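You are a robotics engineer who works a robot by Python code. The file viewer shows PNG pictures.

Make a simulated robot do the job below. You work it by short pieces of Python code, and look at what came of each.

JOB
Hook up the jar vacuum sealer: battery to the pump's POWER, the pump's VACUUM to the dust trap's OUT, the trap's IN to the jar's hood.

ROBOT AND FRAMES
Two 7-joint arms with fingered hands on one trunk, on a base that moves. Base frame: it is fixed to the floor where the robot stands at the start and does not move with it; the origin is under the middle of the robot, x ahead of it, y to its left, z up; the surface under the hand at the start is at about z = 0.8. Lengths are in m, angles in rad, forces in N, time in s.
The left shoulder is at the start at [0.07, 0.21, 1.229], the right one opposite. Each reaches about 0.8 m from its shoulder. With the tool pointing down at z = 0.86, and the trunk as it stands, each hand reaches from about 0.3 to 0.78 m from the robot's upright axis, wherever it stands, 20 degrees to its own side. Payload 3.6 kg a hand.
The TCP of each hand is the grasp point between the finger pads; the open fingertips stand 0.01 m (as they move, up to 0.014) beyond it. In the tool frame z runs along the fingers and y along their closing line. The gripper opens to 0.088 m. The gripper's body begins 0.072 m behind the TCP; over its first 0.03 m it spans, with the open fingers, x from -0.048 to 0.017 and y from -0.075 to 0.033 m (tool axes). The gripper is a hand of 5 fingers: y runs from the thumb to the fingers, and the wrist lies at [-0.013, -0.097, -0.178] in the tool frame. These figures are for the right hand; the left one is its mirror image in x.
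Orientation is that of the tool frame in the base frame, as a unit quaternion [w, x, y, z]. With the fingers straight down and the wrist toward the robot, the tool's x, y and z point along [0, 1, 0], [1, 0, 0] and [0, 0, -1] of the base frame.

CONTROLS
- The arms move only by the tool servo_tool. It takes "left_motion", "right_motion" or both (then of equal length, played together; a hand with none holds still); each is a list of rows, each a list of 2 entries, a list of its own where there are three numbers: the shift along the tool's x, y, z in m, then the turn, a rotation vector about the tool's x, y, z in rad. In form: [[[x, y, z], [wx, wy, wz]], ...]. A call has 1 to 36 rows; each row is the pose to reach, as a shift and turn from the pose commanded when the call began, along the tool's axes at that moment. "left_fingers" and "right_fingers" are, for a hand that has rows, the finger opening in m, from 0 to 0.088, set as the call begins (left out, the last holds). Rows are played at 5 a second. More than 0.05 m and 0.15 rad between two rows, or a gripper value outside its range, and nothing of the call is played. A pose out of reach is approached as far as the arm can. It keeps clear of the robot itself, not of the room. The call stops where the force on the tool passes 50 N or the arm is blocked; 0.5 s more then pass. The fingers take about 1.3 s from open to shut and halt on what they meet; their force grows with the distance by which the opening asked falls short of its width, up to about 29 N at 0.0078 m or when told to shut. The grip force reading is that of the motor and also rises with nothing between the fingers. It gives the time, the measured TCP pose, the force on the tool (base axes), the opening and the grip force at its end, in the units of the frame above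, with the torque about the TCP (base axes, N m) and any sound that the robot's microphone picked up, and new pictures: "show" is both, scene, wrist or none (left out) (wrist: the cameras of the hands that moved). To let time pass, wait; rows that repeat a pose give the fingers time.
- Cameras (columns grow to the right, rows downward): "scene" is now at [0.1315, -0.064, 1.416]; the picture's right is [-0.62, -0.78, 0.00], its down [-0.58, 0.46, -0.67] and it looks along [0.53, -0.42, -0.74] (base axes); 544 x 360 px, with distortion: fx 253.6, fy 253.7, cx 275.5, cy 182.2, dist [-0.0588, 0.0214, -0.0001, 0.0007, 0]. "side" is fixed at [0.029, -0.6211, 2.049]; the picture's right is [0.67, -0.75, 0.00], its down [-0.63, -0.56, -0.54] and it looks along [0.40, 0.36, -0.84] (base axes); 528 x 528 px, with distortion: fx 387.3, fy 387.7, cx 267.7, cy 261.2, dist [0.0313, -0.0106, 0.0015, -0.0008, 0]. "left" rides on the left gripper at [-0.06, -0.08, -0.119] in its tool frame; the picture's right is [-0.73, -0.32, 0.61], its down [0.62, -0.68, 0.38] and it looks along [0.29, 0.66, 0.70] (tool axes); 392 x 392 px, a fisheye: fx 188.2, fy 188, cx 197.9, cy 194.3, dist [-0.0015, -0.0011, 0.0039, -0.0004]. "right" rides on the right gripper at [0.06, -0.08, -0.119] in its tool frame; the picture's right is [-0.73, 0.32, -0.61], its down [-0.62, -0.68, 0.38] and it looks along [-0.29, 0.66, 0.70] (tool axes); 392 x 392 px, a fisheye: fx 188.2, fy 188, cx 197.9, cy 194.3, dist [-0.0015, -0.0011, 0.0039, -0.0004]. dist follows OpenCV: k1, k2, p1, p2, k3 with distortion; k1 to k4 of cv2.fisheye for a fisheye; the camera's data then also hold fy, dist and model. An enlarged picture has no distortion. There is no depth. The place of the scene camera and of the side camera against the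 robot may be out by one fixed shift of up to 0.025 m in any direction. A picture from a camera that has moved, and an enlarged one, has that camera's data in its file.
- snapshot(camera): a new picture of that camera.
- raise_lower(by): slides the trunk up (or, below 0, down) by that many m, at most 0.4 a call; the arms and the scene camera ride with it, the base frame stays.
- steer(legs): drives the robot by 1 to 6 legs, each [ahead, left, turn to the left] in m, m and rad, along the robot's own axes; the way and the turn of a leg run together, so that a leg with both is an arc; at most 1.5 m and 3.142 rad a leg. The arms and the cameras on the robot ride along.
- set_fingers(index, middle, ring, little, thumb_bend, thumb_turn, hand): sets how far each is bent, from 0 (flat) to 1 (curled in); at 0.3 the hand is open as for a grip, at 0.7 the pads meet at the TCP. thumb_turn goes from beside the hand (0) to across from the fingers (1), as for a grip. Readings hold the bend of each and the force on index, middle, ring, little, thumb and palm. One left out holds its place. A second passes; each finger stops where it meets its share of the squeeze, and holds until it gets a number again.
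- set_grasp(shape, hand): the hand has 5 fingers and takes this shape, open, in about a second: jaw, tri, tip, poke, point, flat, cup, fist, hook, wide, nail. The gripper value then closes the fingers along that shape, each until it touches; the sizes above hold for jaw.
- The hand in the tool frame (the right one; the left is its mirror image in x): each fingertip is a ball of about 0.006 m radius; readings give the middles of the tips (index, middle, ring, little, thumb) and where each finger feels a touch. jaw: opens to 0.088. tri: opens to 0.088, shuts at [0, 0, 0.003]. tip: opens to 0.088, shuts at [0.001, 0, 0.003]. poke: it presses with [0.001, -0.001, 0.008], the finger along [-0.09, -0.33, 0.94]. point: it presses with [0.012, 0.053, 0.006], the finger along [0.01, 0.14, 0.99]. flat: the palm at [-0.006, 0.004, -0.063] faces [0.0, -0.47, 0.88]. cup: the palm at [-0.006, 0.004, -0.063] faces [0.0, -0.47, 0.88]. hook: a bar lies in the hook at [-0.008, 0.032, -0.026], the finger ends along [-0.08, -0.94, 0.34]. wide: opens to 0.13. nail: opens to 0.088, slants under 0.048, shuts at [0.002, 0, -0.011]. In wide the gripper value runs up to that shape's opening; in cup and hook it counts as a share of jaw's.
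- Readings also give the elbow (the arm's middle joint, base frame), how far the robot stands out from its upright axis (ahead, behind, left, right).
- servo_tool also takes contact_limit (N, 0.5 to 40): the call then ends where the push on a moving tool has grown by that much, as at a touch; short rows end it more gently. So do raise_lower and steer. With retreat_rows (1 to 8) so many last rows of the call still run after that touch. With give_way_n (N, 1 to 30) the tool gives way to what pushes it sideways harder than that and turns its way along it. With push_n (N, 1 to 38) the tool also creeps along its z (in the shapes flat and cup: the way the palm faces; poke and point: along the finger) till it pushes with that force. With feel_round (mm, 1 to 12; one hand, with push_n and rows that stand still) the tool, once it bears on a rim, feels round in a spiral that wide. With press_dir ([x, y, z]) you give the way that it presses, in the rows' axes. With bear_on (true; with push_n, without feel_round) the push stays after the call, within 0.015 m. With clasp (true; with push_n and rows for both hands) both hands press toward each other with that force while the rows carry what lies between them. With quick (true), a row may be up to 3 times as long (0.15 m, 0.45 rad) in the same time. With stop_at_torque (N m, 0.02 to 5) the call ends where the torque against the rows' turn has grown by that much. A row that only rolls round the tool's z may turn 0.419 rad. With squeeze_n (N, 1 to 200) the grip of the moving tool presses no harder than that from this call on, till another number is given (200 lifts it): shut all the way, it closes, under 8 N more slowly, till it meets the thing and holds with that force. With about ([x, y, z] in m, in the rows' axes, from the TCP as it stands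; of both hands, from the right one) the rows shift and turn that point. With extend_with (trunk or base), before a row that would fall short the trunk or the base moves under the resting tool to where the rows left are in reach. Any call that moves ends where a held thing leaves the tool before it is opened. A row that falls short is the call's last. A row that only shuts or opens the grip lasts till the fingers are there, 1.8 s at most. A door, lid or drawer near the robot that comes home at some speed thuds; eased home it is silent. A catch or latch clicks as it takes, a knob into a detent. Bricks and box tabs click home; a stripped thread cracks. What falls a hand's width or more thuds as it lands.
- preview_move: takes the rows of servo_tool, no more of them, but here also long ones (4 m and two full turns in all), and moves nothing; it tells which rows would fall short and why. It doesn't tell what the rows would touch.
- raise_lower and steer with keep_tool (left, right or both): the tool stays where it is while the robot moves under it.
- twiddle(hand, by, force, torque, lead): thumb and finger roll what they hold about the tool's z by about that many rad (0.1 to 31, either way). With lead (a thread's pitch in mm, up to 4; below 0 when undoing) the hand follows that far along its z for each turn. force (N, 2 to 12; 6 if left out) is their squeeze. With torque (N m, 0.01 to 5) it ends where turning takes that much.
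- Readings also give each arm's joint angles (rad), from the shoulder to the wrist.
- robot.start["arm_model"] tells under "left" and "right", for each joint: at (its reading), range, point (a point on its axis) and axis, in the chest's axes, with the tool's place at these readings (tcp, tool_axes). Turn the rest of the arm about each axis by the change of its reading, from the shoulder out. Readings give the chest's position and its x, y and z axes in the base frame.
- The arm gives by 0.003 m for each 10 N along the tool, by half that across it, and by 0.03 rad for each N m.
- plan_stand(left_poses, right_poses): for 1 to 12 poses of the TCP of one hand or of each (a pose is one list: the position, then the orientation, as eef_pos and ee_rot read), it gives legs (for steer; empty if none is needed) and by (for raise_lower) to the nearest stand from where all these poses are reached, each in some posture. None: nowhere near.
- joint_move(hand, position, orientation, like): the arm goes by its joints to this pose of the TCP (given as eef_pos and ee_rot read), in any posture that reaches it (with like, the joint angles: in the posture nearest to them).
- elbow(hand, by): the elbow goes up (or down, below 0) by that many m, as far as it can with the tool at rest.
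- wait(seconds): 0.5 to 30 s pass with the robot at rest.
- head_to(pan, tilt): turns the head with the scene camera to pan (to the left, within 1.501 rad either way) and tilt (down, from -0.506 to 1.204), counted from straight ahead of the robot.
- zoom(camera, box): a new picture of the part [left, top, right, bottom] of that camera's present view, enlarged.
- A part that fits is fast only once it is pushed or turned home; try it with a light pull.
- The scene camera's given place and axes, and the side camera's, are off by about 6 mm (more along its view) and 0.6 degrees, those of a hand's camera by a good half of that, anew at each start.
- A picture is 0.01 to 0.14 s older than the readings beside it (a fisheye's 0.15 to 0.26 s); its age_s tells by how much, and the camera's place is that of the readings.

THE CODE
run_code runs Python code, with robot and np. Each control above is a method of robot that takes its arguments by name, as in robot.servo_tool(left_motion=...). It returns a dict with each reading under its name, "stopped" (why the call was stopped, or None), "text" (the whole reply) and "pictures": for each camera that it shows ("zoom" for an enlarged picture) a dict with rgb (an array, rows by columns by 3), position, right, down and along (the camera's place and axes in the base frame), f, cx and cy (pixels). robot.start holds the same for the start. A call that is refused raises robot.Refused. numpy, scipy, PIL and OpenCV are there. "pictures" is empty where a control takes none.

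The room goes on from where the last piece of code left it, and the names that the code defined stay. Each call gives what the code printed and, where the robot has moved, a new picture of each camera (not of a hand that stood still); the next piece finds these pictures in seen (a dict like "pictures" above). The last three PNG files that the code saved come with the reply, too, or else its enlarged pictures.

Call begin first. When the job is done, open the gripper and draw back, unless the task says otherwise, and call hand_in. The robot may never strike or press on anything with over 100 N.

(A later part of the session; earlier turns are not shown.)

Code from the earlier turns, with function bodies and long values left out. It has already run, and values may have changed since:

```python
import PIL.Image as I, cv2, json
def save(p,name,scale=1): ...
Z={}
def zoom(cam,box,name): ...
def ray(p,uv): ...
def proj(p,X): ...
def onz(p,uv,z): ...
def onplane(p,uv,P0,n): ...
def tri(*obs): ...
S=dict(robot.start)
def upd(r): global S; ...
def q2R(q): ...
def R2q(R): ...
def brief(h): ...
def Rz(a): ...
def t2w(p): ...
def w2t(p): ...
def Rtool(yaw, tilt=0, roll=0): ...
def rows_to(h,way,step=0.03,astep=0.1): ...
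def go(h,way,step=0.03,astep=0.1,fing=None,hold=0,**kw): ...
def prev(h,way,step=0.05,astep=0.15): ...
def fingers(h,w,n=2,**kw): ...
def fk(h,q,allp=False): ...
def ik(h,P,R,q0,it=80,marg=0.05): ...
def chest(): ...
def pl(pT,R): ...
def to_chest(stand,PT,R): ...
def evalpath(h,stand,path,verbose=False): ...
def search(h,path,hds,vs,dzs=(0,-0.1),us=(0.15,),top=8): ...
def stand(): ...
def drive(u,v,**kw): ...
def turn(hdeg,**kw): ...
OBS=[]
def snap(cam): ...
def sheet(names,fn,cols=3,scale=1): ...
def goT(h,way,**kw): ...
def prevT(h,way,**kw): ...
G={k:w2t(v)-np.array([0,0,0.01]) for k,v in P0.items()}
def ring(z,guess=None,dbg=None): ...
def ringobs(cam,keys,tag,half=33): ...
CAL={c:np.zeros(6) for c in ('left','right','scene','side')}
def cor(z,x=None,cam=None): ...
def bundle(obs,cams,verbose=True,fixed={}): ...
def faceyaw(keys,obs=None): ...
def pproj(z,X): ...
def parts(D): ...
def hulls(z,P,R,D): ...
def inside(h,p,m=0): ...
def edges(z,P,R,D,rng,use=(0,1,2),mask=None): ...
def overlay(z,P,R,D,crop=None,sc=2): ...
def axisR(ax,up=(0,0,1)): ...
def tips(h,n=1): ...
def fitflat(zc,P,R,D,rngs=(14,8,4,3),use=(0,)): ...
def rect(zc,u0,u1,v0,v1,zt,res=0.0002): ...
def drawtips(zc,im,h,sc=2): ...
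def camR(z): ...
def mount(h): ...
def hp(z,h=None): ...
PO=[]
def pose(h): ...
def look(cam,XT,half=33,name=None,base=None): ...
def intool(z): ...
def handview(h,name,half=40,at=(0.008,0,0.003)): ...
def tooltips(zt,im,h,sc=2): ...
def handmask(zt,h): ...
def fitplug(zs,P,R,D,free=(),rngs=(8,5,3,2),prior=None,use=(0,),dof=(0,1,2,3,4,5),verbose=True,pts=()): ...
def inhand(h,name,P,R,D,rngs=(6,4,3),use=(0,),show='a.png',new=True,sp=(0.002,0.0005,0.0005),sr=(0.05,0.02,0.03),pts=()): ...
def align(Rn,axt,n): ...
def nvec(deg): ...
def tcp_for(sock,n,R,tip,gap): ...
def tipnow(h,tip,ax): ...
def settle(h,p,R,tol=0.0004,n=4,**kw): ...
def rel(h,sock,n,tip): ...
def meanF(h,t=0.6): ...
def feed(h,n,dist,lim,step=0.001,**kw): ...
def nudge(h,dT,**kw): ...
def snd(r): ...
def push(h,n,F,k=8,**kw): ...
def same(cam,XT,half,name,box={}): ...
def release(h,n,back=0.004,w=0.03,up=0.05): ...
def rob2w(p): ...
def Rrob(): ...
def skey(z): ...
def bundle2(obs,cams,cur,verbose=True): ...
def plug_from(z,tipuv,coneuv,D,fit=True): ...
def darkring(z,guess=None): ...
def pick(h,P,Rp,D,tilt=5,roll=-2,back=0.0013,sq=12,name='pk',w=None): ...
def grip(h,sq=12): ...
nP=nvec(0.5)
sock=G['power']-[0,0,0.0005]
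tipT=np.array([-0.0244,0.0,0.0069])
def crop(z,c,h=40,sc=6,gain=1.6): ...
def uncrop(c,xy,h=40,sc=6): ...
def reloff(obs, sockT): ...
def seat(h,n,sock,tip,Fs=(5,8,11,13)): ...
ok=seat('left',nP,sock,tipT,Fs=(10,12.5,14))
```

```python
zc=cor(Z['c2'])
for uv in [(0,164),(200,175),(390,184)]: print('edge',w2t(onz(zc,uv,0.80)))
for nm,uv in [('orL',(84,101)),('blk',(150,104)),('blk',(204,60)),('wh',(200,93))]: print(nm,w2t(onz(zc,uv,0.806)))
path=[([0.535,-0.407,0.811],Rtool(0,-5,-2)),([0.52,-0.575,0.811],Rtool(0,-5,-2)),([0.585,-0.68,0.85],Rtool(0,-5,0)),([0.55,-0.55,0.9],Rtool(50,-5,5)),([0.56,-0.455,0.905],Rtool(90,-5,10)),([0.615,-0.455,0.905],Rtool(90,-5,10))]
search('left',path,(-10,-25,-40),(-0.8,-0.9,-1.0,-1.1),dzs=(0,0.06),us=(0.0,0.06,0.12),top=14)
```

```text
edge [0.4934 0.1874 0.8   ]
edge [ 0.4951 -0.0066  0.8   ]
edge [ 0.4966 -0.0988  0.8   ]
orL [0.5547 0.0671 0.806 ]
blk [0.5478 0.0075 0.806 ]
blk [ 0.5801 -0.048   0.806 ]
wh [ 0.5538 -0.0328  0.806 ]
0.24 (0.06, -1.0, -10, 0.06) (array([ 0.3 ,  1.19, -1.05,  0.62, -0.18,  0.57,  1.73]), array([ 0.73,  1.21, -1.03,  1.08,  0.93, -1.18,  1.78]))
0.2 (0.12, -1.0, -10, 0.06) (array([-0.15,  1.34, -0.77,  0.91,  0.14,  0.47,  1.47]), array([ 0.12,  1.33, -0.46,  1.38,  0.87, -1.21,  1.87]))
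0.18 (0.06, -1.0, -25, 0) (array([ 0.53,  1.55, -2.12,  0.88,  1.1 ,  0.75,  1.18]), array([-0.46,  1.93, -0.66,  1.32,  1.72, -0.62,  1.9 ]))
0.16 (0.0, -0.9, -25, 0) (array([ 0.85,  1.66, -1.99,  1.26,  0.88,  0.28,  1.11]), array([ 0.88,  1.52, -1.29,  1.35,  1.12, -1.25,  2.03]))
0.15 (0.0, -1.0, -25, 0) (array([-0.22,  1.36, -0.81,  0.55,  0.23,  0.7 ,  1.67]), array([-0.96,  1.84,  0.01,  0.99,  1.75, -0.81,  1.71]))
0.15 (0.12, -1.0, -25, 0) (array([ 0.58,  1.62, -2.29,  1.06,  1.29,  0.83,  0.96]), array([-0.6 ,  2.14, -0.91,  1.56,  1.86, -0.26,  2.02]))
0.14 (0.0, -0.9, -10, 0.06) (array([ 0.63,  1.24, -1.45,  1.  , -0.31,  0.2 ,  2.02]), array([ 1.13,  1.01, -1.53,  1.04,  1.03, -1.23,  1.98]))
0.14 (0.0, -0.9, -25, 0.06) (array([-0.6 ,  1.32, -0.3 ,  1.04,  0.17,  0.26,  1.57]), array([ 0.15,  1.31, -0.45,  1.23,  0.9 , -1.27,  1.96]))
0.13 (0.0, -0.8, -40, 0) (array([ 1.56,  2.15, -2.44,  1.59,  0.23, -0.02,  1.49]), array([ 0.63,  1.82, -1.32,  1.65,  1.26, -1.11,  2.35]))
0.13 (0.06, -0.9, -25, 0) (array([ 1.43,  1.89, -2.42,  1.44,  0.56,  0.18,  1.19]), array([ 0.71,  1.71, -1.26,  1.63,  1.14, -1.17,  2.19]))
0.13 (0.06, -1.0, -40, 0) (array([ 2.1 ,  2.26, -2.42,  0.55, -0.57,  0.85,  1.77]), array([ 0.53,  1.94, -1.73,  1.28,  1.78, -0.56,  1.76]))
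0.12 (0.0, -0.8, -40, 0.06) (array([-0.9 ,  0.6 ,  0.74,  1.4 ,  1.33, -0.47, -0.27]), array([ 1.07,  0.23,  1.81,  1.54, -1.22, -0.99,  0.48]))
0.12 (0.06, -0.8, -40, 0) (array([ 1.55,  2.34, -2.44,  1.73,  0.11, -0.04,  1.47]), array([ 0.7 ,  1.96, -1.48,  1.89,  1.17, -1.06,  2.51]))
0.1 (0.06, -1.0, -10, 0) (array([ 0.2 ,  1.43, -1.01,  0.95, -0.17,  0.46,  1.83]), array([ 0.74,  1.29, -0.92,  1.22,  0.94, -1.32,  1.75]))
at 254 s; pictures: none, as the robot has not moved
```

```python
pa=[([0.535,-0.407,0.811],Rtool(0,-5,-2)),([0.52,-0.575,0.811],Rtool(0,-5,-2)),([0.585,-0.51,0.811],Rtool(0,-5,0)),([0.585,-0.72,0.85],Rtool(0,-5,0))]
search('left',pa,(0,-15,-30),(-0.8,-0.9,-1.0),dzs=(0,),us=(0.03,0.1),top=8)
pb_=[([0.585,-0.70,0.85],Rtool(0,-5,0)),([0.55,-0.55,0.9],Rtool(50,-5,5)),([0.56,-0.455,0.905],Rtool(90,-5,10)),([0.615,-0.455,0.905],Rtool(90,-5,10))]
print();search('left',pb_[1:],(-15,-30,-45),(-0.85,-0.95,-1.05),dzs=(0,0.06),us=(0.03,0.1,0.16),top=10)
```

```text
0.5 (0.03, -0.9, -15, 0) (array([ 0.36,  1.58, -1.29,  1.37,  0.38,  0.12,  1.46]), array([ 0.7 ,  1.19, -1.21,  1.92,  0.48, -0.91,  1.35]))
0.44 (0.1, -1.0, -15, 0) (array([-0.4 ,  1.61, -0.87,  1.08,  0.79,  0.54,  1.18]), array([ 0.66,  1.56, -1.4 ,  2.07,  0.32, -0.63,  1.55]))
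0.39 (0.03, -1.0, -30, 0) (array([ 0.3 ,  1.44, -2.17,  0.67,  1.33,  0.9 ,  1.29]), array([ 1.28,  1.78, -2.06,  1.92,  0.38, -0.46,  1.56]))
0.32 (0.1, -0.9, 0, 0) (array([ 0.58,  1.45, -1.31,  1.52,  1.55, -0.16,  0.05]), array([ 0.64,  0.91, -1.13,  1.99,  0.4 , -1.09,  1.17]))
0.27 (0.03, -0.8, 0, 0) (array([ 0.75,  1.24, -1.34,  1.58,  0.81, -0.41,  0.8 ]), array([ 0.89,  0.55, -1.31,  1.66,  0.43, -1.14,  1.22]))
0.25 (0.03, -1.0, -15, 0) (array([ 0.32,  1.43, -1.25,  0.81,  0.08,  0.53,  1.72]), array([ 1.61,  1.37, -2.32,  1.83,  0.5 , -0.53,  1.51]))
0.23 (0.03, -0.8, -15, 0) (array([ 0.21,  1.57, -1.08,  1.69,  0.09, -0.22,  1.74]), array([ 0.65,  0.89, -1.08,  1.89,  0.38, -1.18,  1.32]))
0.21 (0.1, -0.9, -15, 0) (array([ 1.43,  1.79, -2.36,  1.56,  0.5 ,  0.08,  1.17]), array([ 0.79,  1.32, -1.47,  2.16,  0.3 , -0.96,  1.61]))

0.67 (0.03, -1.05, -30, 0.06) (array([ 0.72,  1.84, -1.79,  1.57,  0.68, -0.38,  2.08]), array([ 0.49,  1.49, -1.39,  0.72,  1.72, -0.74,  1.49]))
0.59 (0.16, -1.05, -15, 0.06) (array([ 0.76,  1.86, -1.76,  1.92,  0.36, -0.58,  2.18]), array([ 0.61,  1.65, -1.39,  1.38,  1.17, -0.8 ,  1.95]))
0.57 (0.03, -1.05, -30, 0) (array([ 0.54,  2.  , -1.58,  1.68,  0.89, -0.39,  1.91]), array([ 0.41,  1.66, -1.24,  0.91,  1.67, -0.82,  1.53]))
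0.54 (0.03, -0.95, -30, 0.06) (array([ 0.69,  1.82, -1.65,  1.86,  0.55, -0.7 ,  2.26]), array([ 0.58,  1.62, -1.39,  1.25,  1.3 , -0.87,  2.03]))
0.48 (0.16, -1.05, -15, 0) (array([ 0.67,  2.02, -1.57,  2.04,  0.57, -0.59,  2.  ]), array([ 0.54,  1.78, -1.24,  1.49,  1.25, -0.89,  1.89]))
0.47 (0.1, -1.05, -15, 0.06) (array([ 0.41,  1.75, -1.33,  1.77,  0.57, -0.58,  2.05]), array([ 0.5 ,  1.46, -1.07,  1.13,  1.16, -0.94,  1.77]))
0.46 (0.03, -0.95, -30, 0) (array([ 0.6 ,  1.97, -1.47,  1.98,  0.71, -0.72,  2.12]), array([ 0.5 ,  1.76, -1.22,  1.37,  1.35, -0.96,  1.99]))
0.46 (0.1, -0.95, -30, 0.06) (array([ 0.95,  1.96, -1.99,  2.05,  0.33, -0.75,  2.37]), array([ 0.73,  1.8 , -1.66,  1.55,  1.16, -0.78,  2.25]))
0.45 (0.03, -0.85, -45, 0.06) (array([ 1.03,  2.  , -2.07,  2.06,  0.43, -0.86,  2.48]), array([ 0.78,  1.87, -1.81,  1.55,  1.25, -0.78,  2.39]))
0.44 (0.1, -1.05, -30, 0.06) (array([ 1.07,  2.03, -2.12,  1.76,  0.45, -0.45,  2.13]), array([ 0.55,  1.72, -1.68,  1.13,  1.64, -0.55,  1.76]))
at 254 s; pictures: none, as the robot has not moved
```

```python
goT('left',[([0.63,-0.08,1.08],Rtool(-20,-5,0))],step=0.02)
drive(0.06,-0.96); turn(-20); upd(robot.raise_lower(by=0.03)); upd(robot.head_to(pan=0.9,tilt=0.75)); brief('left'); print(stand())
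G['whR']=np.array([0.535,-0.407,0.807]); G['orR']=np.array([0.58,-0.51,0.807])
views=[([0.52,-0.42,1.0],Rtool(0,-10)),([0.50,-0.36,0.93],Rtool(20,-25)),([0.47,-0.45,0.94],Rtool(50,-22,10)),([0.47,-0.52,0.97],Rtool(60,-20,20)),([0.53,-0.33,0.90],Rtool(0,-5,0))]
for i in range(1,len(views)+1): prevT('left',views[:i])
```

```text
left T [ 0.6289 -0.0808  1.081 ] F [0.4, 0.2, -0.6] M [0.0, 0.0, -0.01] w 0.0311 g 0.0 stop None
stand (np.float64(0.0597), np.float64(-0.9661), np.float64(-27.88), 0.001) None
stand (np.float64(0.0603), np.float64(-0.9697), np.float64(-19.86), 0.0) None
left T [ 0.4882 -0.4793  1.1117] F [-0.9, 0.1, -0.3] M [0.0, 0.0, 0.01] w 0.0311 g 0.1 stop None
(np.float64(0.0603), np.float64(-0.9697), np.float64(-19.86), 0.03)
every row is in reach
left fingertips at the last pose, as now bent (base frame): [[0.309, -0.616, 0.996], [0.315, -0.604, 0.994], [0.3, -0.572, 1.041], [0.303, -0.563, 1.044], [0.273, -0.592, 0.996]]
every row is in reach
left fingertips at the last pose, as now bent (base frame): [[0.321, -0.547, 0.928], [0.322, -0.535, 0.922], [0.298, -0.499, 0.962], [0.298, -0.488, 0.963], [0.279, -0.537, 0.926]]
every row is in reach
left fingertips at the last pose, as now bent (base frame): [[0.258, -0.606, 0.934], [0.252, -0.595, 0.929], [0.222, -0.572, 0.974], [0.217, -0.563, 0.975], [0.215, -0.615, 0.94]]
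every row is in reach
left fingertips at the last pose, as now bent (base frame): [[0.227, -0.668, 0.961], [0.219, -0.657, 0.956], [0.194, -0.635, 1.004], [0.189, -0.626, 1.006], [0.187, -0.681, 0.973]]
every row is in reach
left fingertips at the last pose, as now bent (base frame): [[0.357, -0.539, 0.896], [0.363, -0.526, 0.895], [0.346, -0.498, 0.943], [0.349, -0.489, 0.947], [0.321, -0.514, 0.896]]
at 261 s; pictures: scene, right, left, side
```

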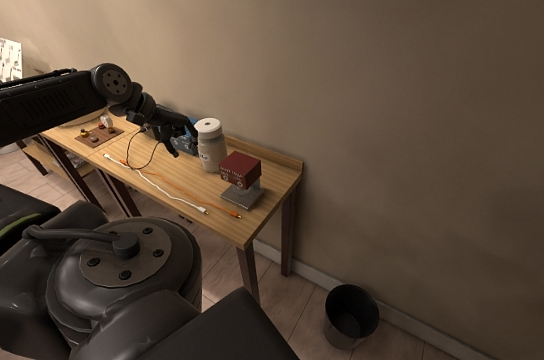

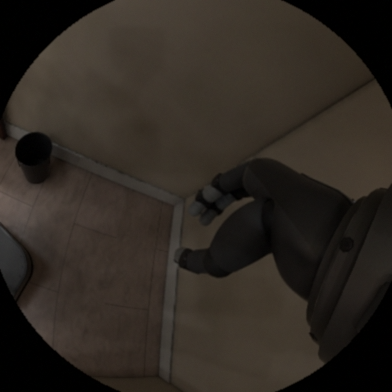

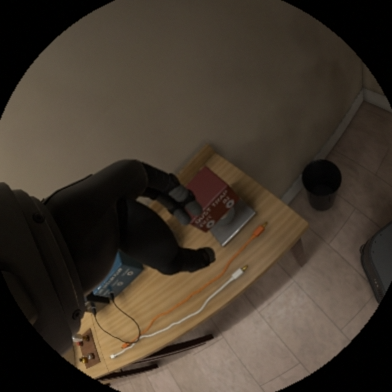

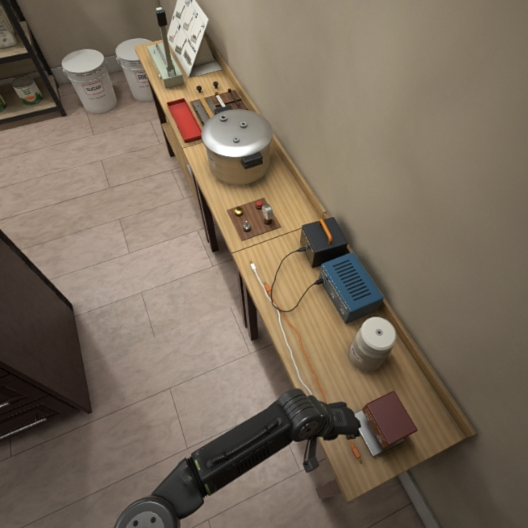

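```python
allims=[]
for i,v in enumerate(views):
    goT('left',[v],step=0.02); upd(robot.wait(seconds=0.6))
    allims+=ringobs('left',['out','in','vac','exh'],'M%d'%(i+1))
    look('left',G['whR'],name='M%dwhR'%(i+1)); look('left',G['orR'],name='M%dorR'%(i+1))
    Z['M%dfull'%(i+1)]=dict(snap('left'),cam='left')
C_,X=bundle2(OBS+PO,['right','left'],S['robot x, y, heading'])
sheet(allims,'a.png',cols=6,scale=0.5)
sheet(['M1whR','M2whR','M5whR','M1orR','M3orR','M5orR'],'b.png',cols=3)
```

```text
left T [ 0.5207 -0.4203  0.9989] F [0.5, 0.6, 0.9] M [0.02, 0.01, 0.02] w 0.0311 g 0.1 stop None
M1 out [169.7 214.7] 0.0064 | M1 in [176.3 211.4] 0.0005 | 
left T [ 0.4992 -0.3601  0.9298] F [0.9, 1.1, 0.5] M [0.02, 0.02, -0.03] w 0.0311 g 0.1 stop None
M2 out [155.9 224.2] 0.0038 | M2 in [164.6 224.2] 0.0022 | M2 exh [220.5 214.2] 0.0035 | 
left T [ 0.4688 -0.4493  0.9406] F [-0.1, -0.5, 0.3] M [0.01, -0.01, 0.02] w 0.0311 g 0.0 stop None
M3 out [148.3 231.9] 0.0067 | M3 in [162.7 234.2] 0.0036 | M3 vac [214.4 232.2] 0.0055 | M3 exh [221.1 235.1] 0.0053 | 
left T [ 0.4702 -0.5217  0.9686] F [0.6, 0.2, -0.5] M [0.01, 0.01, -0.02] w 0.0311 g 0.0 stop None
M4 out [163.2 231. ] 0.0072 | M4 in [170.2 238.6] 0.005 | M4 vac [224.7 242. ] 0.0042 | M4 exh [230.6 244.6] 0.004 | 
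left T [ 0.5285 -0.3282  0.8995] F [-0.3, 0.5, 0.8] M [0.02, 0.01, 0.02] w 0.0311 g 0.1 stop None
M5 out [155.2 238.4] 0.0034 | M5 in [156.5 239.2] 0.0024 | 
right [-0.0007 -0.0021  0.0025  0.0044  0.0016 -0.0027] sd [0.0009 0.0009 0.001  0.0027 0.0027 0.0024]
left [ 0.0046 -0.0022 -0.0005  0.0019  0.0001 -0.001 ] sd [0.0011 0.001  0.0011 0.0025 0.0029 0.002 ]
bat [0.7448 0.1429 0.8516] sd [0.0016 0.0017 0.0011]
exh [ 0.7423 -0.0652  0.8465] sd [0.0013 0.0015 0.0011]
in [ 0.6287 -0.5146  0.9032] sd [0.001  0.0008 0.0015]
out [ 0.628  -0.4546  0.9034] sd [0.001  0.0007 0.0015]
pb [0.6808 0.2059 0.8066] sd [0.0015 0.0016 0.0005]
power [0.7415 0.0007 0.8467] sd [0.0014 0.0016 0.0011]
vac [ 0.7429 -0.1311  0.8464] sd [0.0013 0.0015 0.0011]
stands [ 0.0002 -0.0005  0.0003 -0.0001 -0.0001 -0.0006] view rms 0.0004 res max 1.5 rms 0.33
at 274 s; pictures: scene, left, side, a.png, b.png
```

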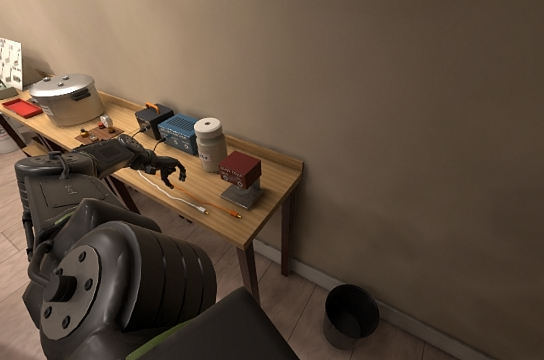

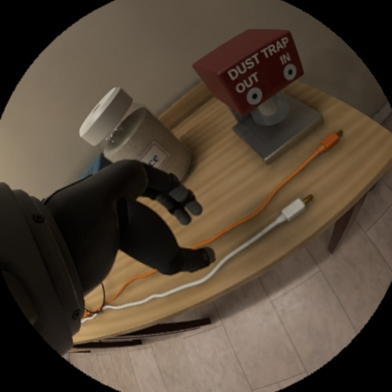

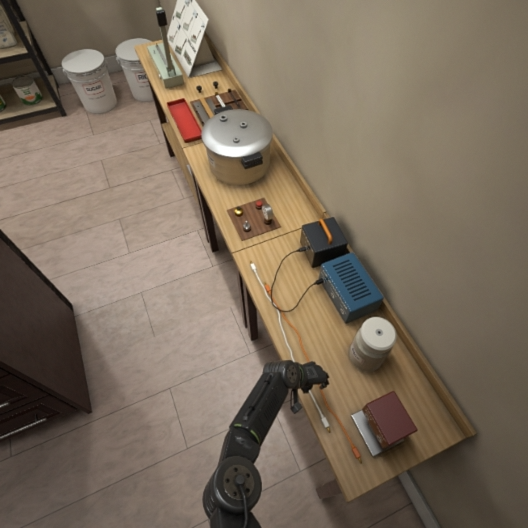

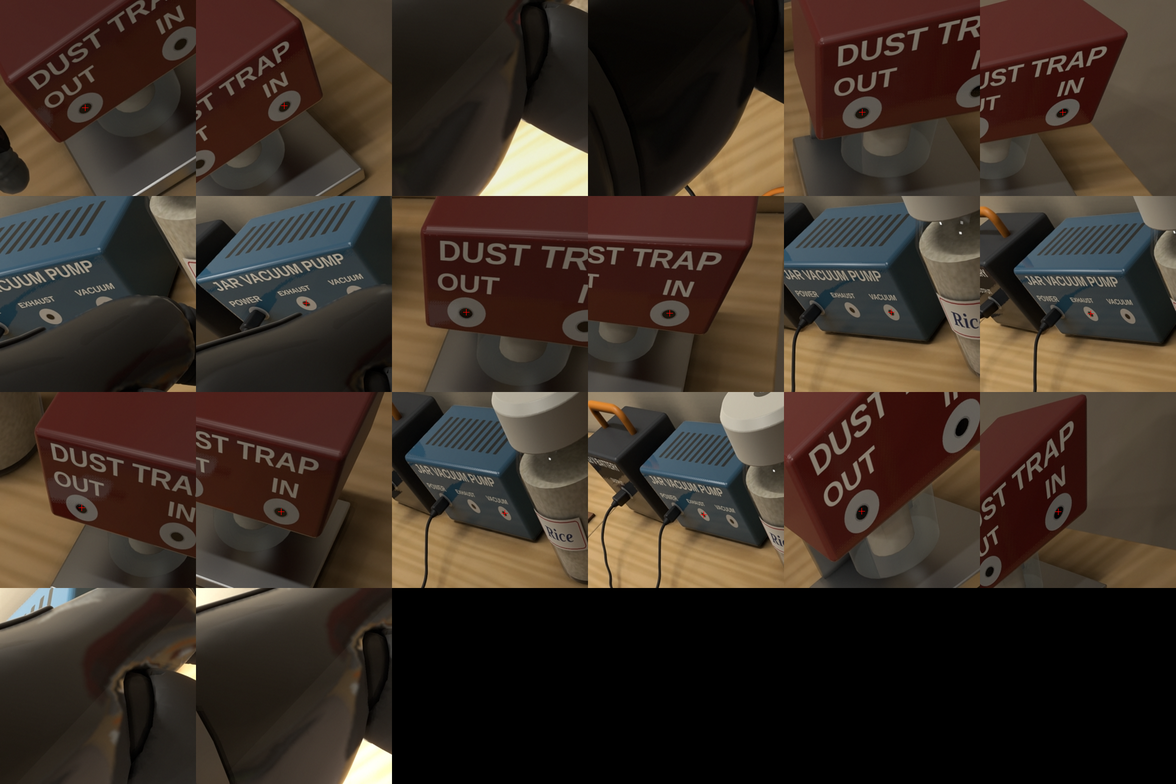

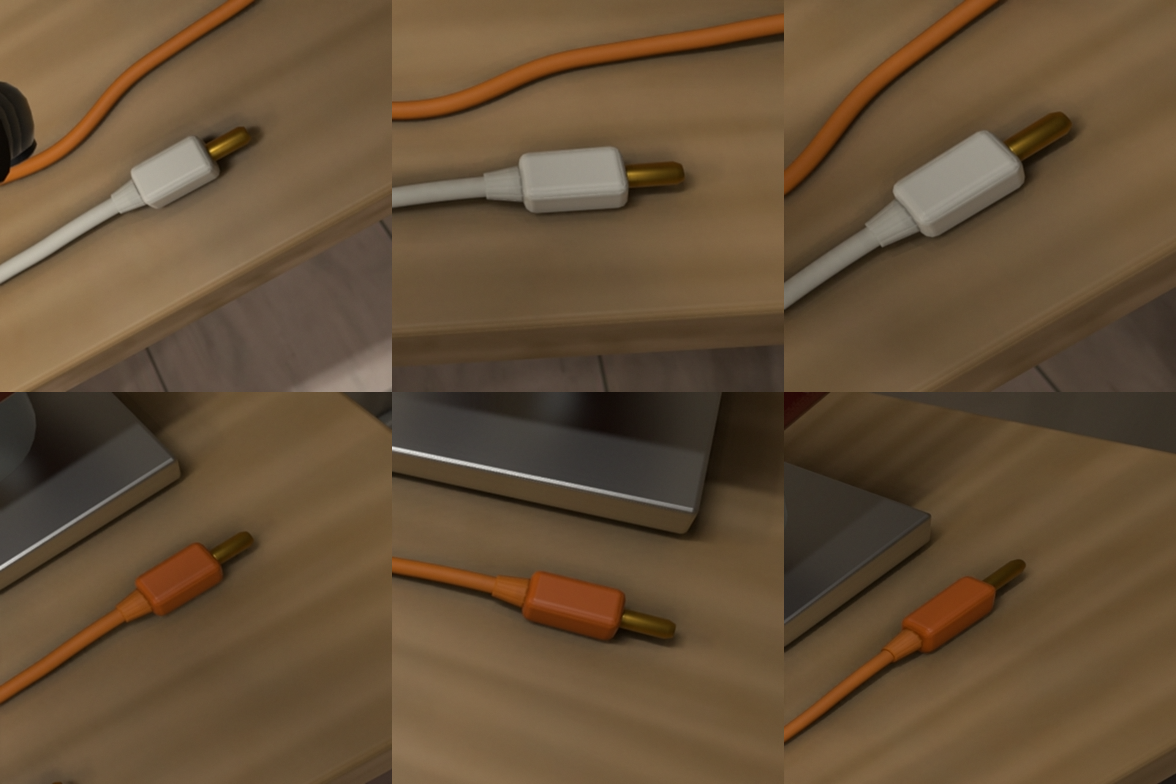

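```python
CAL.update(C_); G.update(X)
print('trap yaw',faceyaw(['out','in']))
Dh=np.array([0.014,0.008,0.0065,0.002,0.016,0.0033,0.010,0.0055,0.0042])
Pw,Rw=plug_from(Z['M5whR'],(286,122),(87,237),Dh)
Po,Ro=plug_from(Z['M3orR'],(283,238),(101,193),Dh)
zs=[cor(Z[n]) for n in('M1whR','M2whR','M5whR')]
Pw2,Rw2,D2=fitplug(zs,Pw,Rw,Dh,free=[0,1,2,4,5],use=(0,1),dof=(0,1,2,5),rngs=(6,4,3)); print(w2t(Pw2),D2)
zo=[cor(Z[n]) for n in('M1orR','M3orR','M5orR')]
Po2,Ro2,D3=fitplug(zo,Po,Ro,Dh,free=[0,1,2,4,5],use=(0,1),dof=(0,1,2,5),rngs=(6,4,3)); print(w2t(Po2),D3)
sheet([overlay(z,Pw,Rw,Dh,crop=250) for z in zs]+[overlay(z,Po,Ro,Dh,crop=250) for z in zo],'a.png',cols=3,scale=0.9)
print('base',w2t(onz(zo[1],(296,141),0.8005)),w2t(onz(zo[1],(0,75),0.8005)))
print('front edge',w2t(onz(zs[1],(0,333),0.8005)),w2t(onz(zs[1],(390,316),0.8005)))
print('right edge',w2t(onz(zo[2],(60,0),0.8005)),w2t(onz(zo[2],(390,60),0.8005)))
```

```text
trap yaw (np.float64(0.7185449517547635), np.float64(0.0052013503076263805))
len 0.0538 P [ 0.5338 -0.4124  0.807 ] dir -92.1
len 0.054 P [ 0.5775 -0.5166  0.807 ] dir -89.0
n [70, 92, 106] med res 0.84
[ 0.5347 -0.4129  0.8074] [0.0136 0.0069 0.0061 0.002  0.0155 0.0031 0.01   0.0055 0.0042]
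n [67, 84, 71] med res 0.57
[ 0.5774 -0.517   0.8075] [0.0135 0.0065 0.0067 0.002  0.0154 0.0029 0.01   0.0055 0.0042]
base [ 0.617  -0.5455  0.8005] [ 0.617  -0.4464  0.8005]
front edge [ 0.5    -0.3592  0.8005] [ 0.499  -0.4575  0.8005]
right edge [ 0.7362 -0.6044  0.8005] [ 0.5841 -0.6095  0.8005]
at 274 s; pictures: a.png
```

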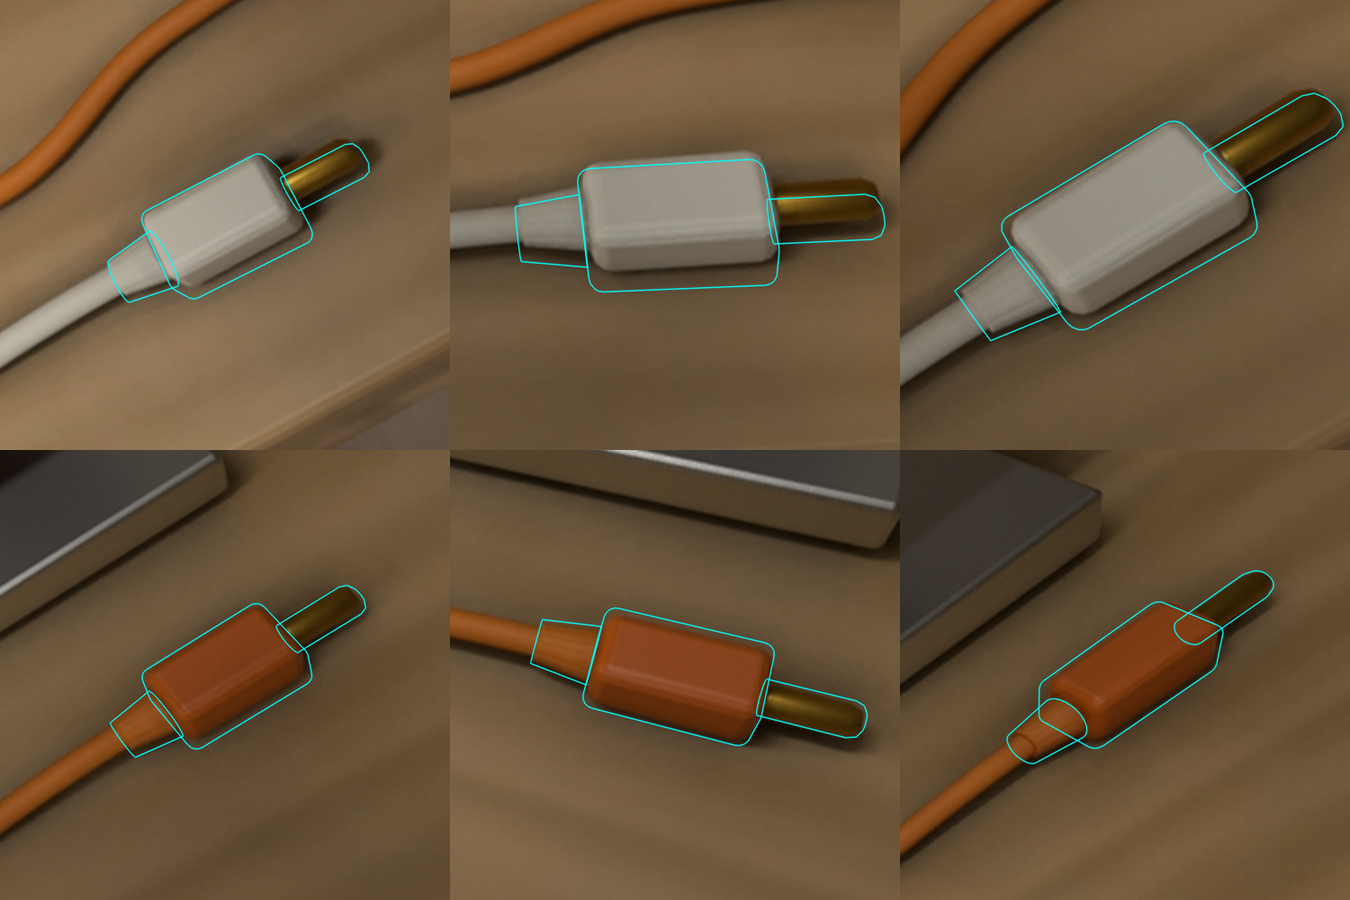

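```python
Dh=np.array([0.0133,0.007,0.006,0.0018,0.016,0.003,0.010,0.005,0.0036])
Pw2[2]=Po2[2]=0.8065
def hover(h,P,Rp,D,z=0.84,w=0.026,tilt=5,roll=-2,via=(),name='hv',du=0):
    ax=w2t(Rp[:,0]); d=np.degrees(np.arctan2(ax[1],ax[0])); sg=1 if h=='right' else -1
    Rg=Rtool(d-90*sg,tilt*sg,roll); tg=w2t(P)-0.0013*ax
    r=goT(h,list(via)+[([tg[0]+du,tg[1],z],Rg)],step=0.012,fing=w,contact_limit=3); upd(robot.wait(seconds=0.6))
    zc=cor(look(h,tg+[0,0,0.005],half=45,name=name)); p,R=pose(h); th=p+R@np.array(S[h+'_fingertips'][4]); c=pproj(zc,[th])[0]; rad=0.011*zc['f']/((th-zc['position'])@zc['along'])
    zc['mask']=lambda q:np.linalg.norm(q-c)<rad
    P2,R2,_=fitplug([zc],P,Rp,D,rngs=(10,6,4,3),dof=(0,1,5),use=(0,)); a=w2t(R2[:,0]); print('plug',w2t(P2),np.degrees(np.arctan2(a[1],a[0])).round(1))
    I.fromarray(drawtips(zc,overlay(zc,P2,R2,D),h)).save('h.png'); return P2,R2
Pw3,Rw3=hover('left',Pw2,Rw2,Dh)
Pt,Rt_=pick('left',Pw3,Rw3,Dh)
```

```text
left T [ 0.5349 -0.4128  0.8417] F [-0.8, -0.5, 0.6] M [0.01, 0.02, -0.01] w 0.0249 g 0.1 stop None
n [43] med res 0.29
plug [ 0.5344 -0.4138  0.8065] -90.5
left T [ 0.5339 -0.4125  0.8267] F [0.5, -0.4, 0.1] M [0.0, 0.02, 0.02] w 0.0249 g 0.0 stop None
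[-0.0006 -0.0012  0.0003]
left T [ 0.5339 -0.4138  0.8116] F [-0.3, 0.0, 0.0] M [0.0, 0.04, 0.02] w 0.0258 g 0.0 stop stopped in row 17 (left hand): the force on the tool changed by as much as was asked; the commanded pose now lies on the row's line, as far along as the tool got
[[ 0.554  -0.4214  0.8101]
 [ 0.553  -0.407   0.8078]
 [ 0.5138 -0.4144  0.8077]] [0.0, 0.0, 0.1, 0.1, 0.1, 0.0]
[ 0.2  0.2 -0.2]
n [76] med res 0.48
plug in tool [0.0008 0.001  0.0052] [-0.9963 -0.0176  0.0844]
at 287 s; pictures: scene, left, side, h.png, a.png
```

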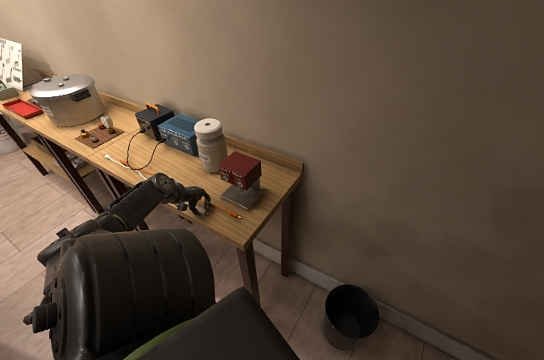

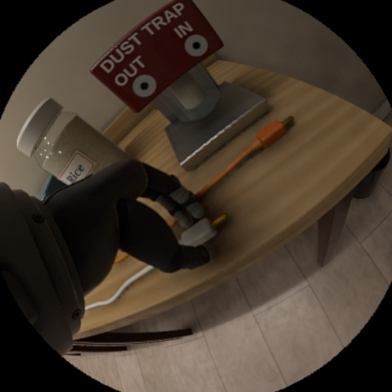

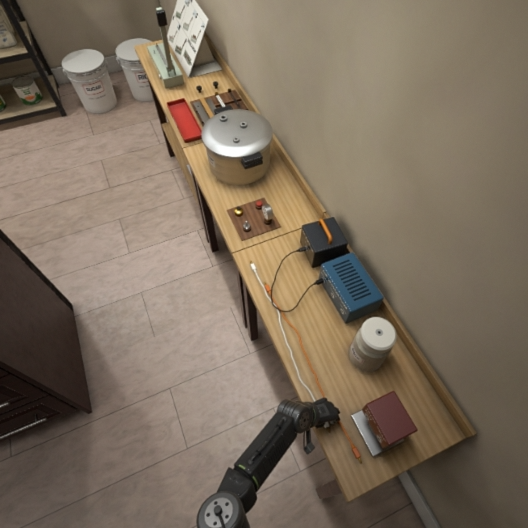

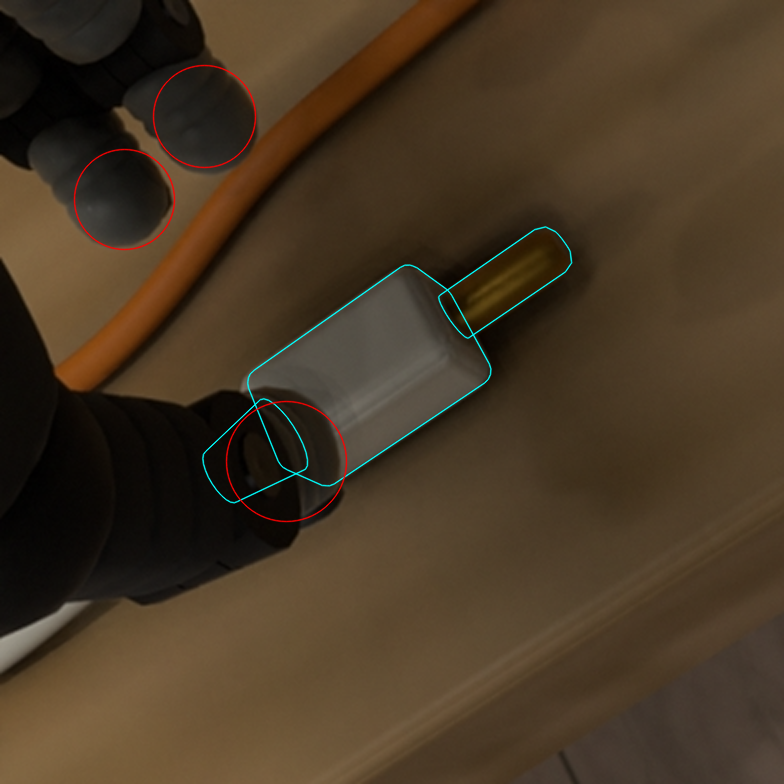

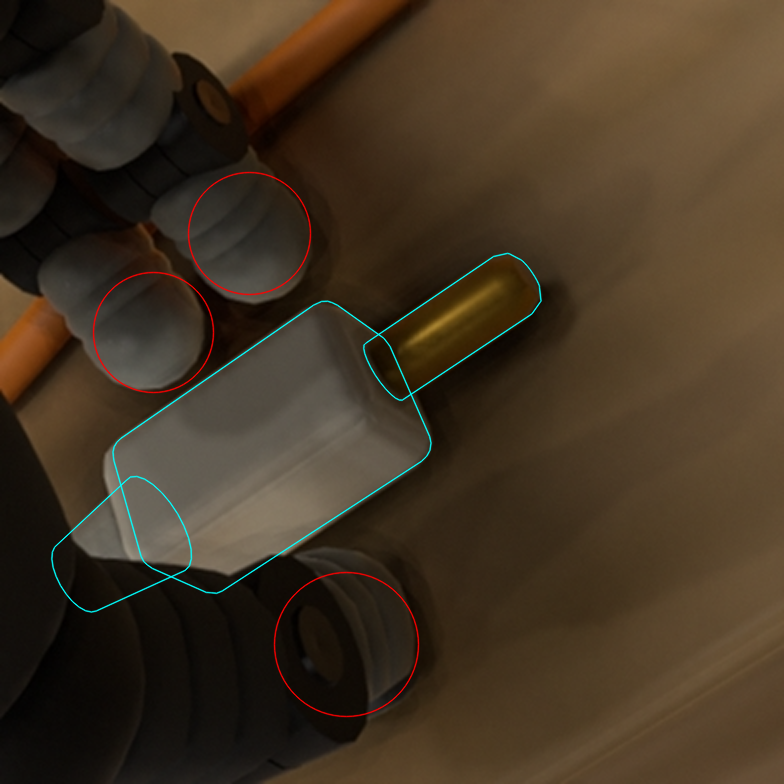

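```python
grip('left')
p,R=pose('left'); pT=w2t(p)
r=go('left',[(p+[0,0,0.008],R),(t2w([0.535,-0.49,0.82]),R)],step=0.008,contact_limit=4); brief('left')
look('side',[0.56,0.03,0.81],half=44,name='d0')
r=go('left',[(t2w([0.535,-0.562,0.82]),R)],step=0.008,contact_limit=4); brief('left'); print(meanF('left'))
look('side',[0.56,0.03,0.81],half=44,name='d'); sheet(['d0','d'],'a.png')
```

```text
left T [ 0.534  -0.414   0.8121] F [0.6, -0.7, 1.6] M [0.01, 0.0, -0.02] w 0.007 g 12.0 stop None
[6.1, 6.8, 0.0, 0.1, 12.2, 0.1] [[-0.0069, 0.0087, 0.0032], [0.0079, 0.0088, 0.0043], [0.0213, -0.0039, -0.0559], [0.0317, -0.004, -0.0597], [-0.0014, -0.0121, 0.0033]]
left T [ 0.5362 -0.489   0.8198] F [0.0, -0.3, 0.1] M [0.0, 0.04, 0.0] w 0.0062 g 11.7 stop None
left T [ 0.5353 -0.5617  0.8198] F [0.1, 0.8, -0.7] M [-0.01, -0.01, 0.0] w 0.0062 g 11.9 stop None
[-0.1  0.2 -0.3]
at 298 s; pictures: scene, left, side, a.png
```

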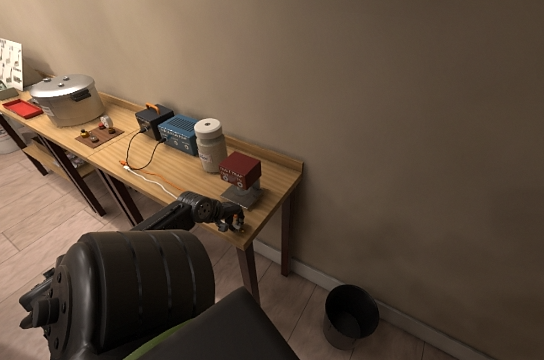

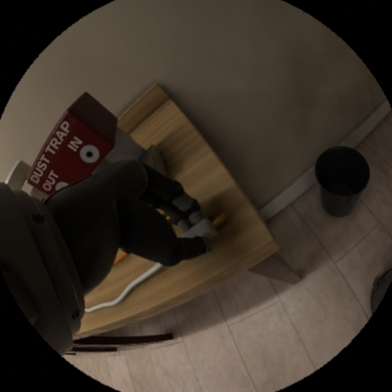

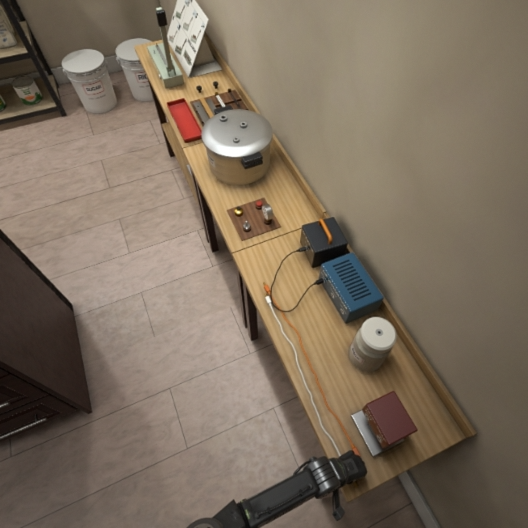

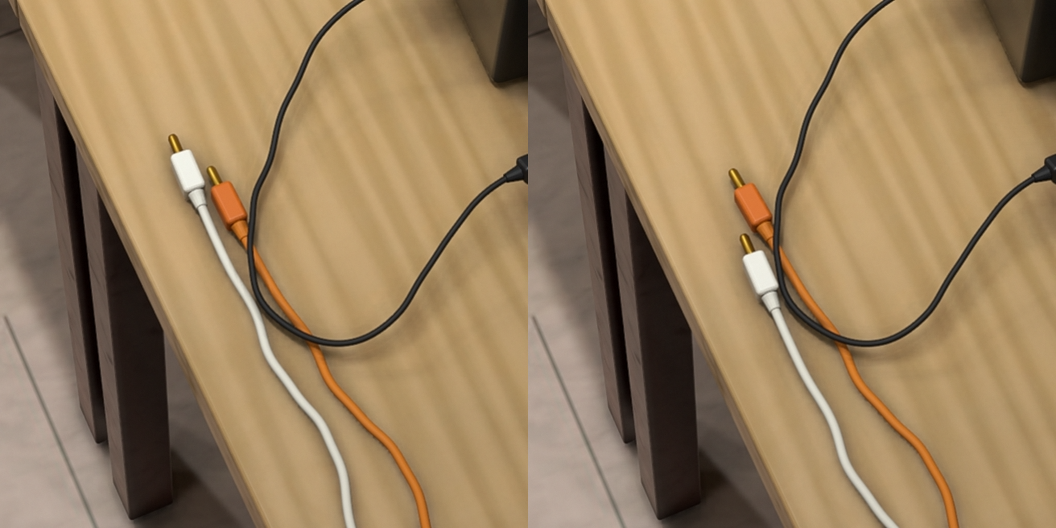

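```python
r=feed('left',np.array([0,0,-1.]),0.012,1.8,step=0.001); brief('left')
fingers('left',0.026,n=6)
p,R=pose('left'); go('left',[(p+[0,0,0.03],R)],step=0.008); brief('left')
Po3,Ro3=hover('left',Po2,Ro2,Dh,du=-0.008,z=0.838)
look('side',[0.58,-0.51,0.84],half=44,name='d'); look('scene',[0.58,-0.51,0.84],half=30,name='s'); sheet(['s','d'],'b.png')
```

```text
left T [ 0.5349 -0.5613  0.8123] F [0.1, -0.3, -0.1] M [0.01, 0.0, 0.01] w 0.0068 g 11.5 stop stopped in row 11 (left hand): the force on the tool changed by as much as was asked; the commanded pose now lies on the row's line, as far along as the tool got
left T [ 0.5337 -0.5616  0.8414] F [-0.1, 0.0, 0.3] M [0.0, 0.02, 0.02] w 0.0241 g 0.1 stop None
left T [ 0.5694 -0.517   0.8377] F [-0.3, 0.4, 1.0] M [0.0, -0.03, 0.0] w 0.0241 g 0.1 stop None
n [54] med res 0.48
plug [ 0.5773 -0.5183  0.8065] -89.6
at 308 s; pictures: scene, left, side, h.png, b.png
```

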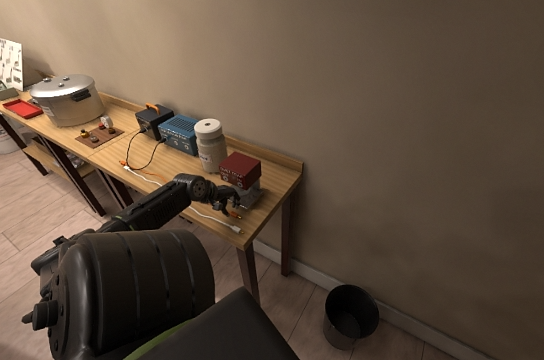

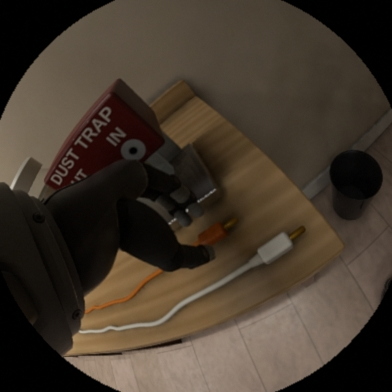

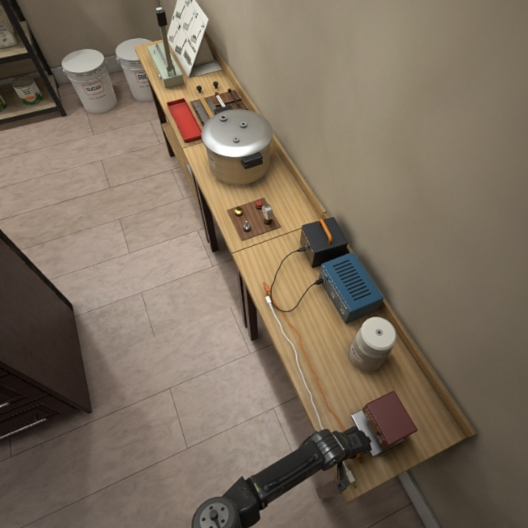

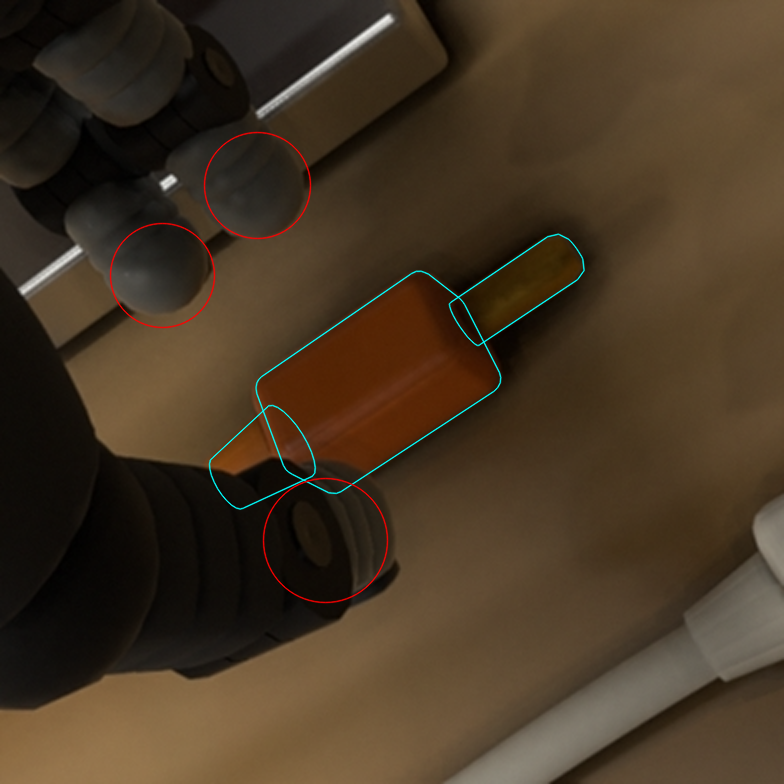

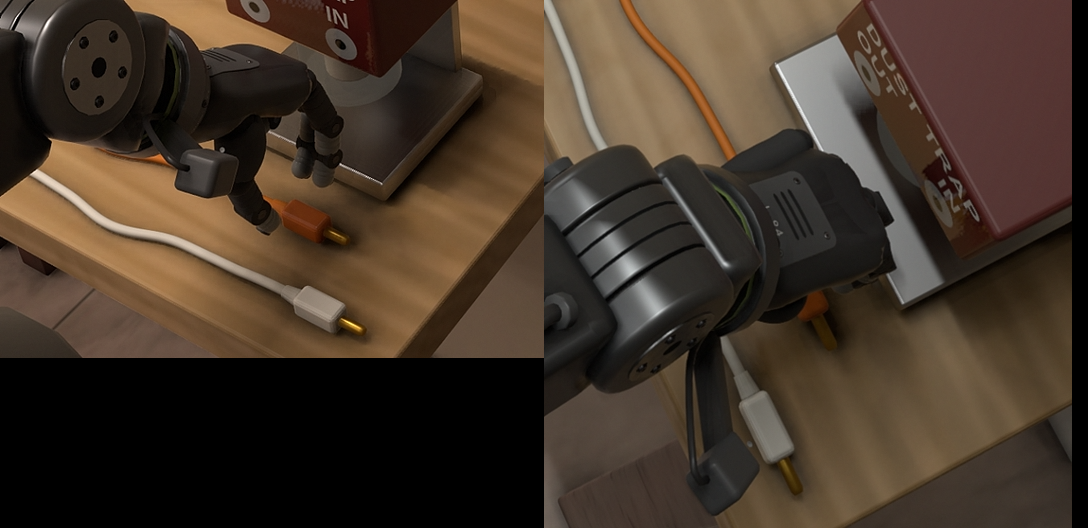

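```python
Pt,Rt_=pick('left',Po3,Ro3,Dh,back=0.0022)
```

```text
left T [ 0.5771 -0.5149  0.8268] F [0.1, 0.3, -0.4] M [-0.05, -0.02, 0.02] w 0.0241 g 0.1 stop None
[ 0.001   0.0003 -0.0001]
left T [ 0.5772 -0.5169  0.8146] F [-1.8, 1.0, -0.1] M [0.02, 0.0, 0.01] w 0.0245 g 0.0 stop stopped in row 12 (left hand): the force on the tool changed by as much as was asked; the commanded pose now lies on the row's line, as far along as the tool got
[[ 0.5964 -0.525   0.813 ]
 [ 0.5945 -0.5098  0.8119]
 [ 0.557  -0.5171  0.8112]] [0.1, 1.8, 0.0, 0.0, 0.0, 0.0]
[-2.3 -0.7  0.2]
n [71] med res 0.31
plug in tool [0.0001 0.0008 0.0087] [-0.9964 -0.0031  0.085 ]
at 314 s; pictures: scene, left, side, a.png
```

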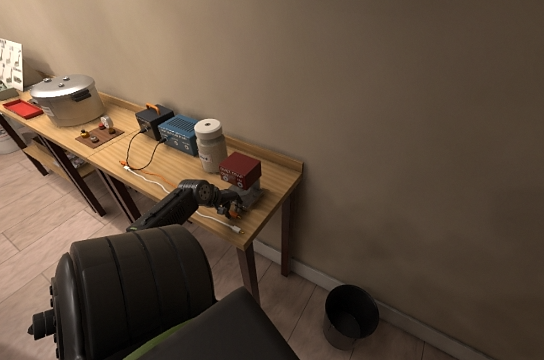

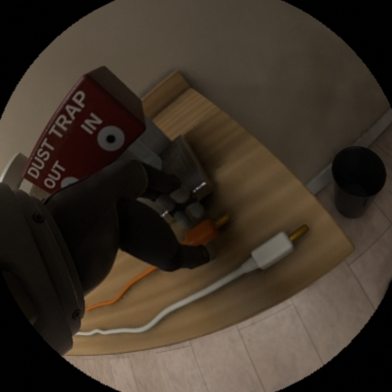

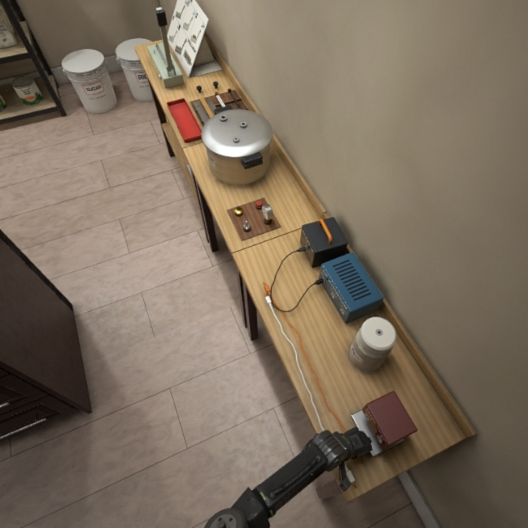

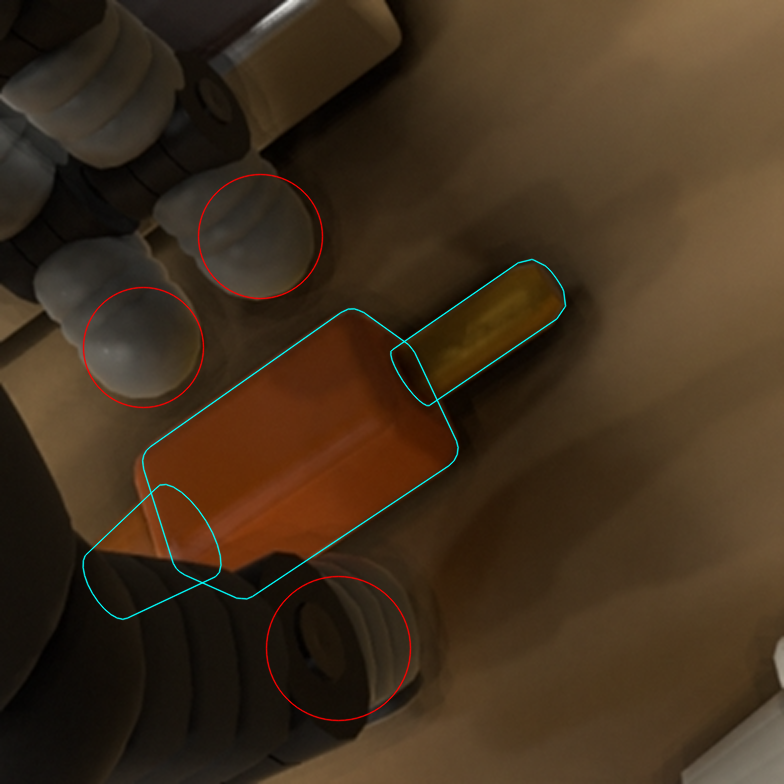

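```python
nudge('left',[-0.003,0.0012,0.0]); print(meanF('left')); brief('left')
r=feed('left',np.array([0,0,-1.]),0.008,1.8,step=0.0007); brief('left'); print(tips('left'),S['left_finger forces'],meanF('left'))
def refit(h,P,Rp,D,name):
    zt=handview(h,name); zt['mask']=handmask(zt,h); p,R=pose(h)
    Pt=R.T@(P-p);Rt=R.T@Rp
    Pt,Rt,_=fitplug([zt],Pt,Rt,D,rngs=(10,6,4,3),dof=(0,1,5)); print('plug in tool',Pt,Rt[:,0])
    I.fromarray(tooltips(zt,overlay(zt,Pt,Rt,D),h)).save('a.png'); return Pt,Rt
Pt,Rt_=refit('left',Po3,Ro3,Dh,'pk1')
```

```text
[ 0.1 -0.1  0.2]
left T [ 0.5753 -0.516   0.8153] F [0.0, -0.2, 0.0] M [0.02, 0.01, -0.03] w 0.0244 g 0.0 stop None
left T [ 0.5741 -0.5158  0.8113] F [-0.7, 0.7, 0.5] M [-0.02, -0.01, -0.01] w 0.0269 g 0.1 stop stopped in row 7 (left hand): the force on the tool changed by as much as was asked; the commanded pose now lies on the row's line, as far along as the tool got
[[ 0.5933 -0.5239  0.8096]
 [ 0.5922 -0.5089  0.8083]
 [ 0.5537 -0.5165  0.8085]] [0.0, 0.8, 0.0, 0.1, 0.0, 0.0] [-0.3  0.1  0.2]
n [88] med res 0.39
plug in tool [-0.0009  0.004   0.0054] [-0.9964 -0.0095  0.084 ]
at 318 s; pictures: scene, left, side, a.png
```

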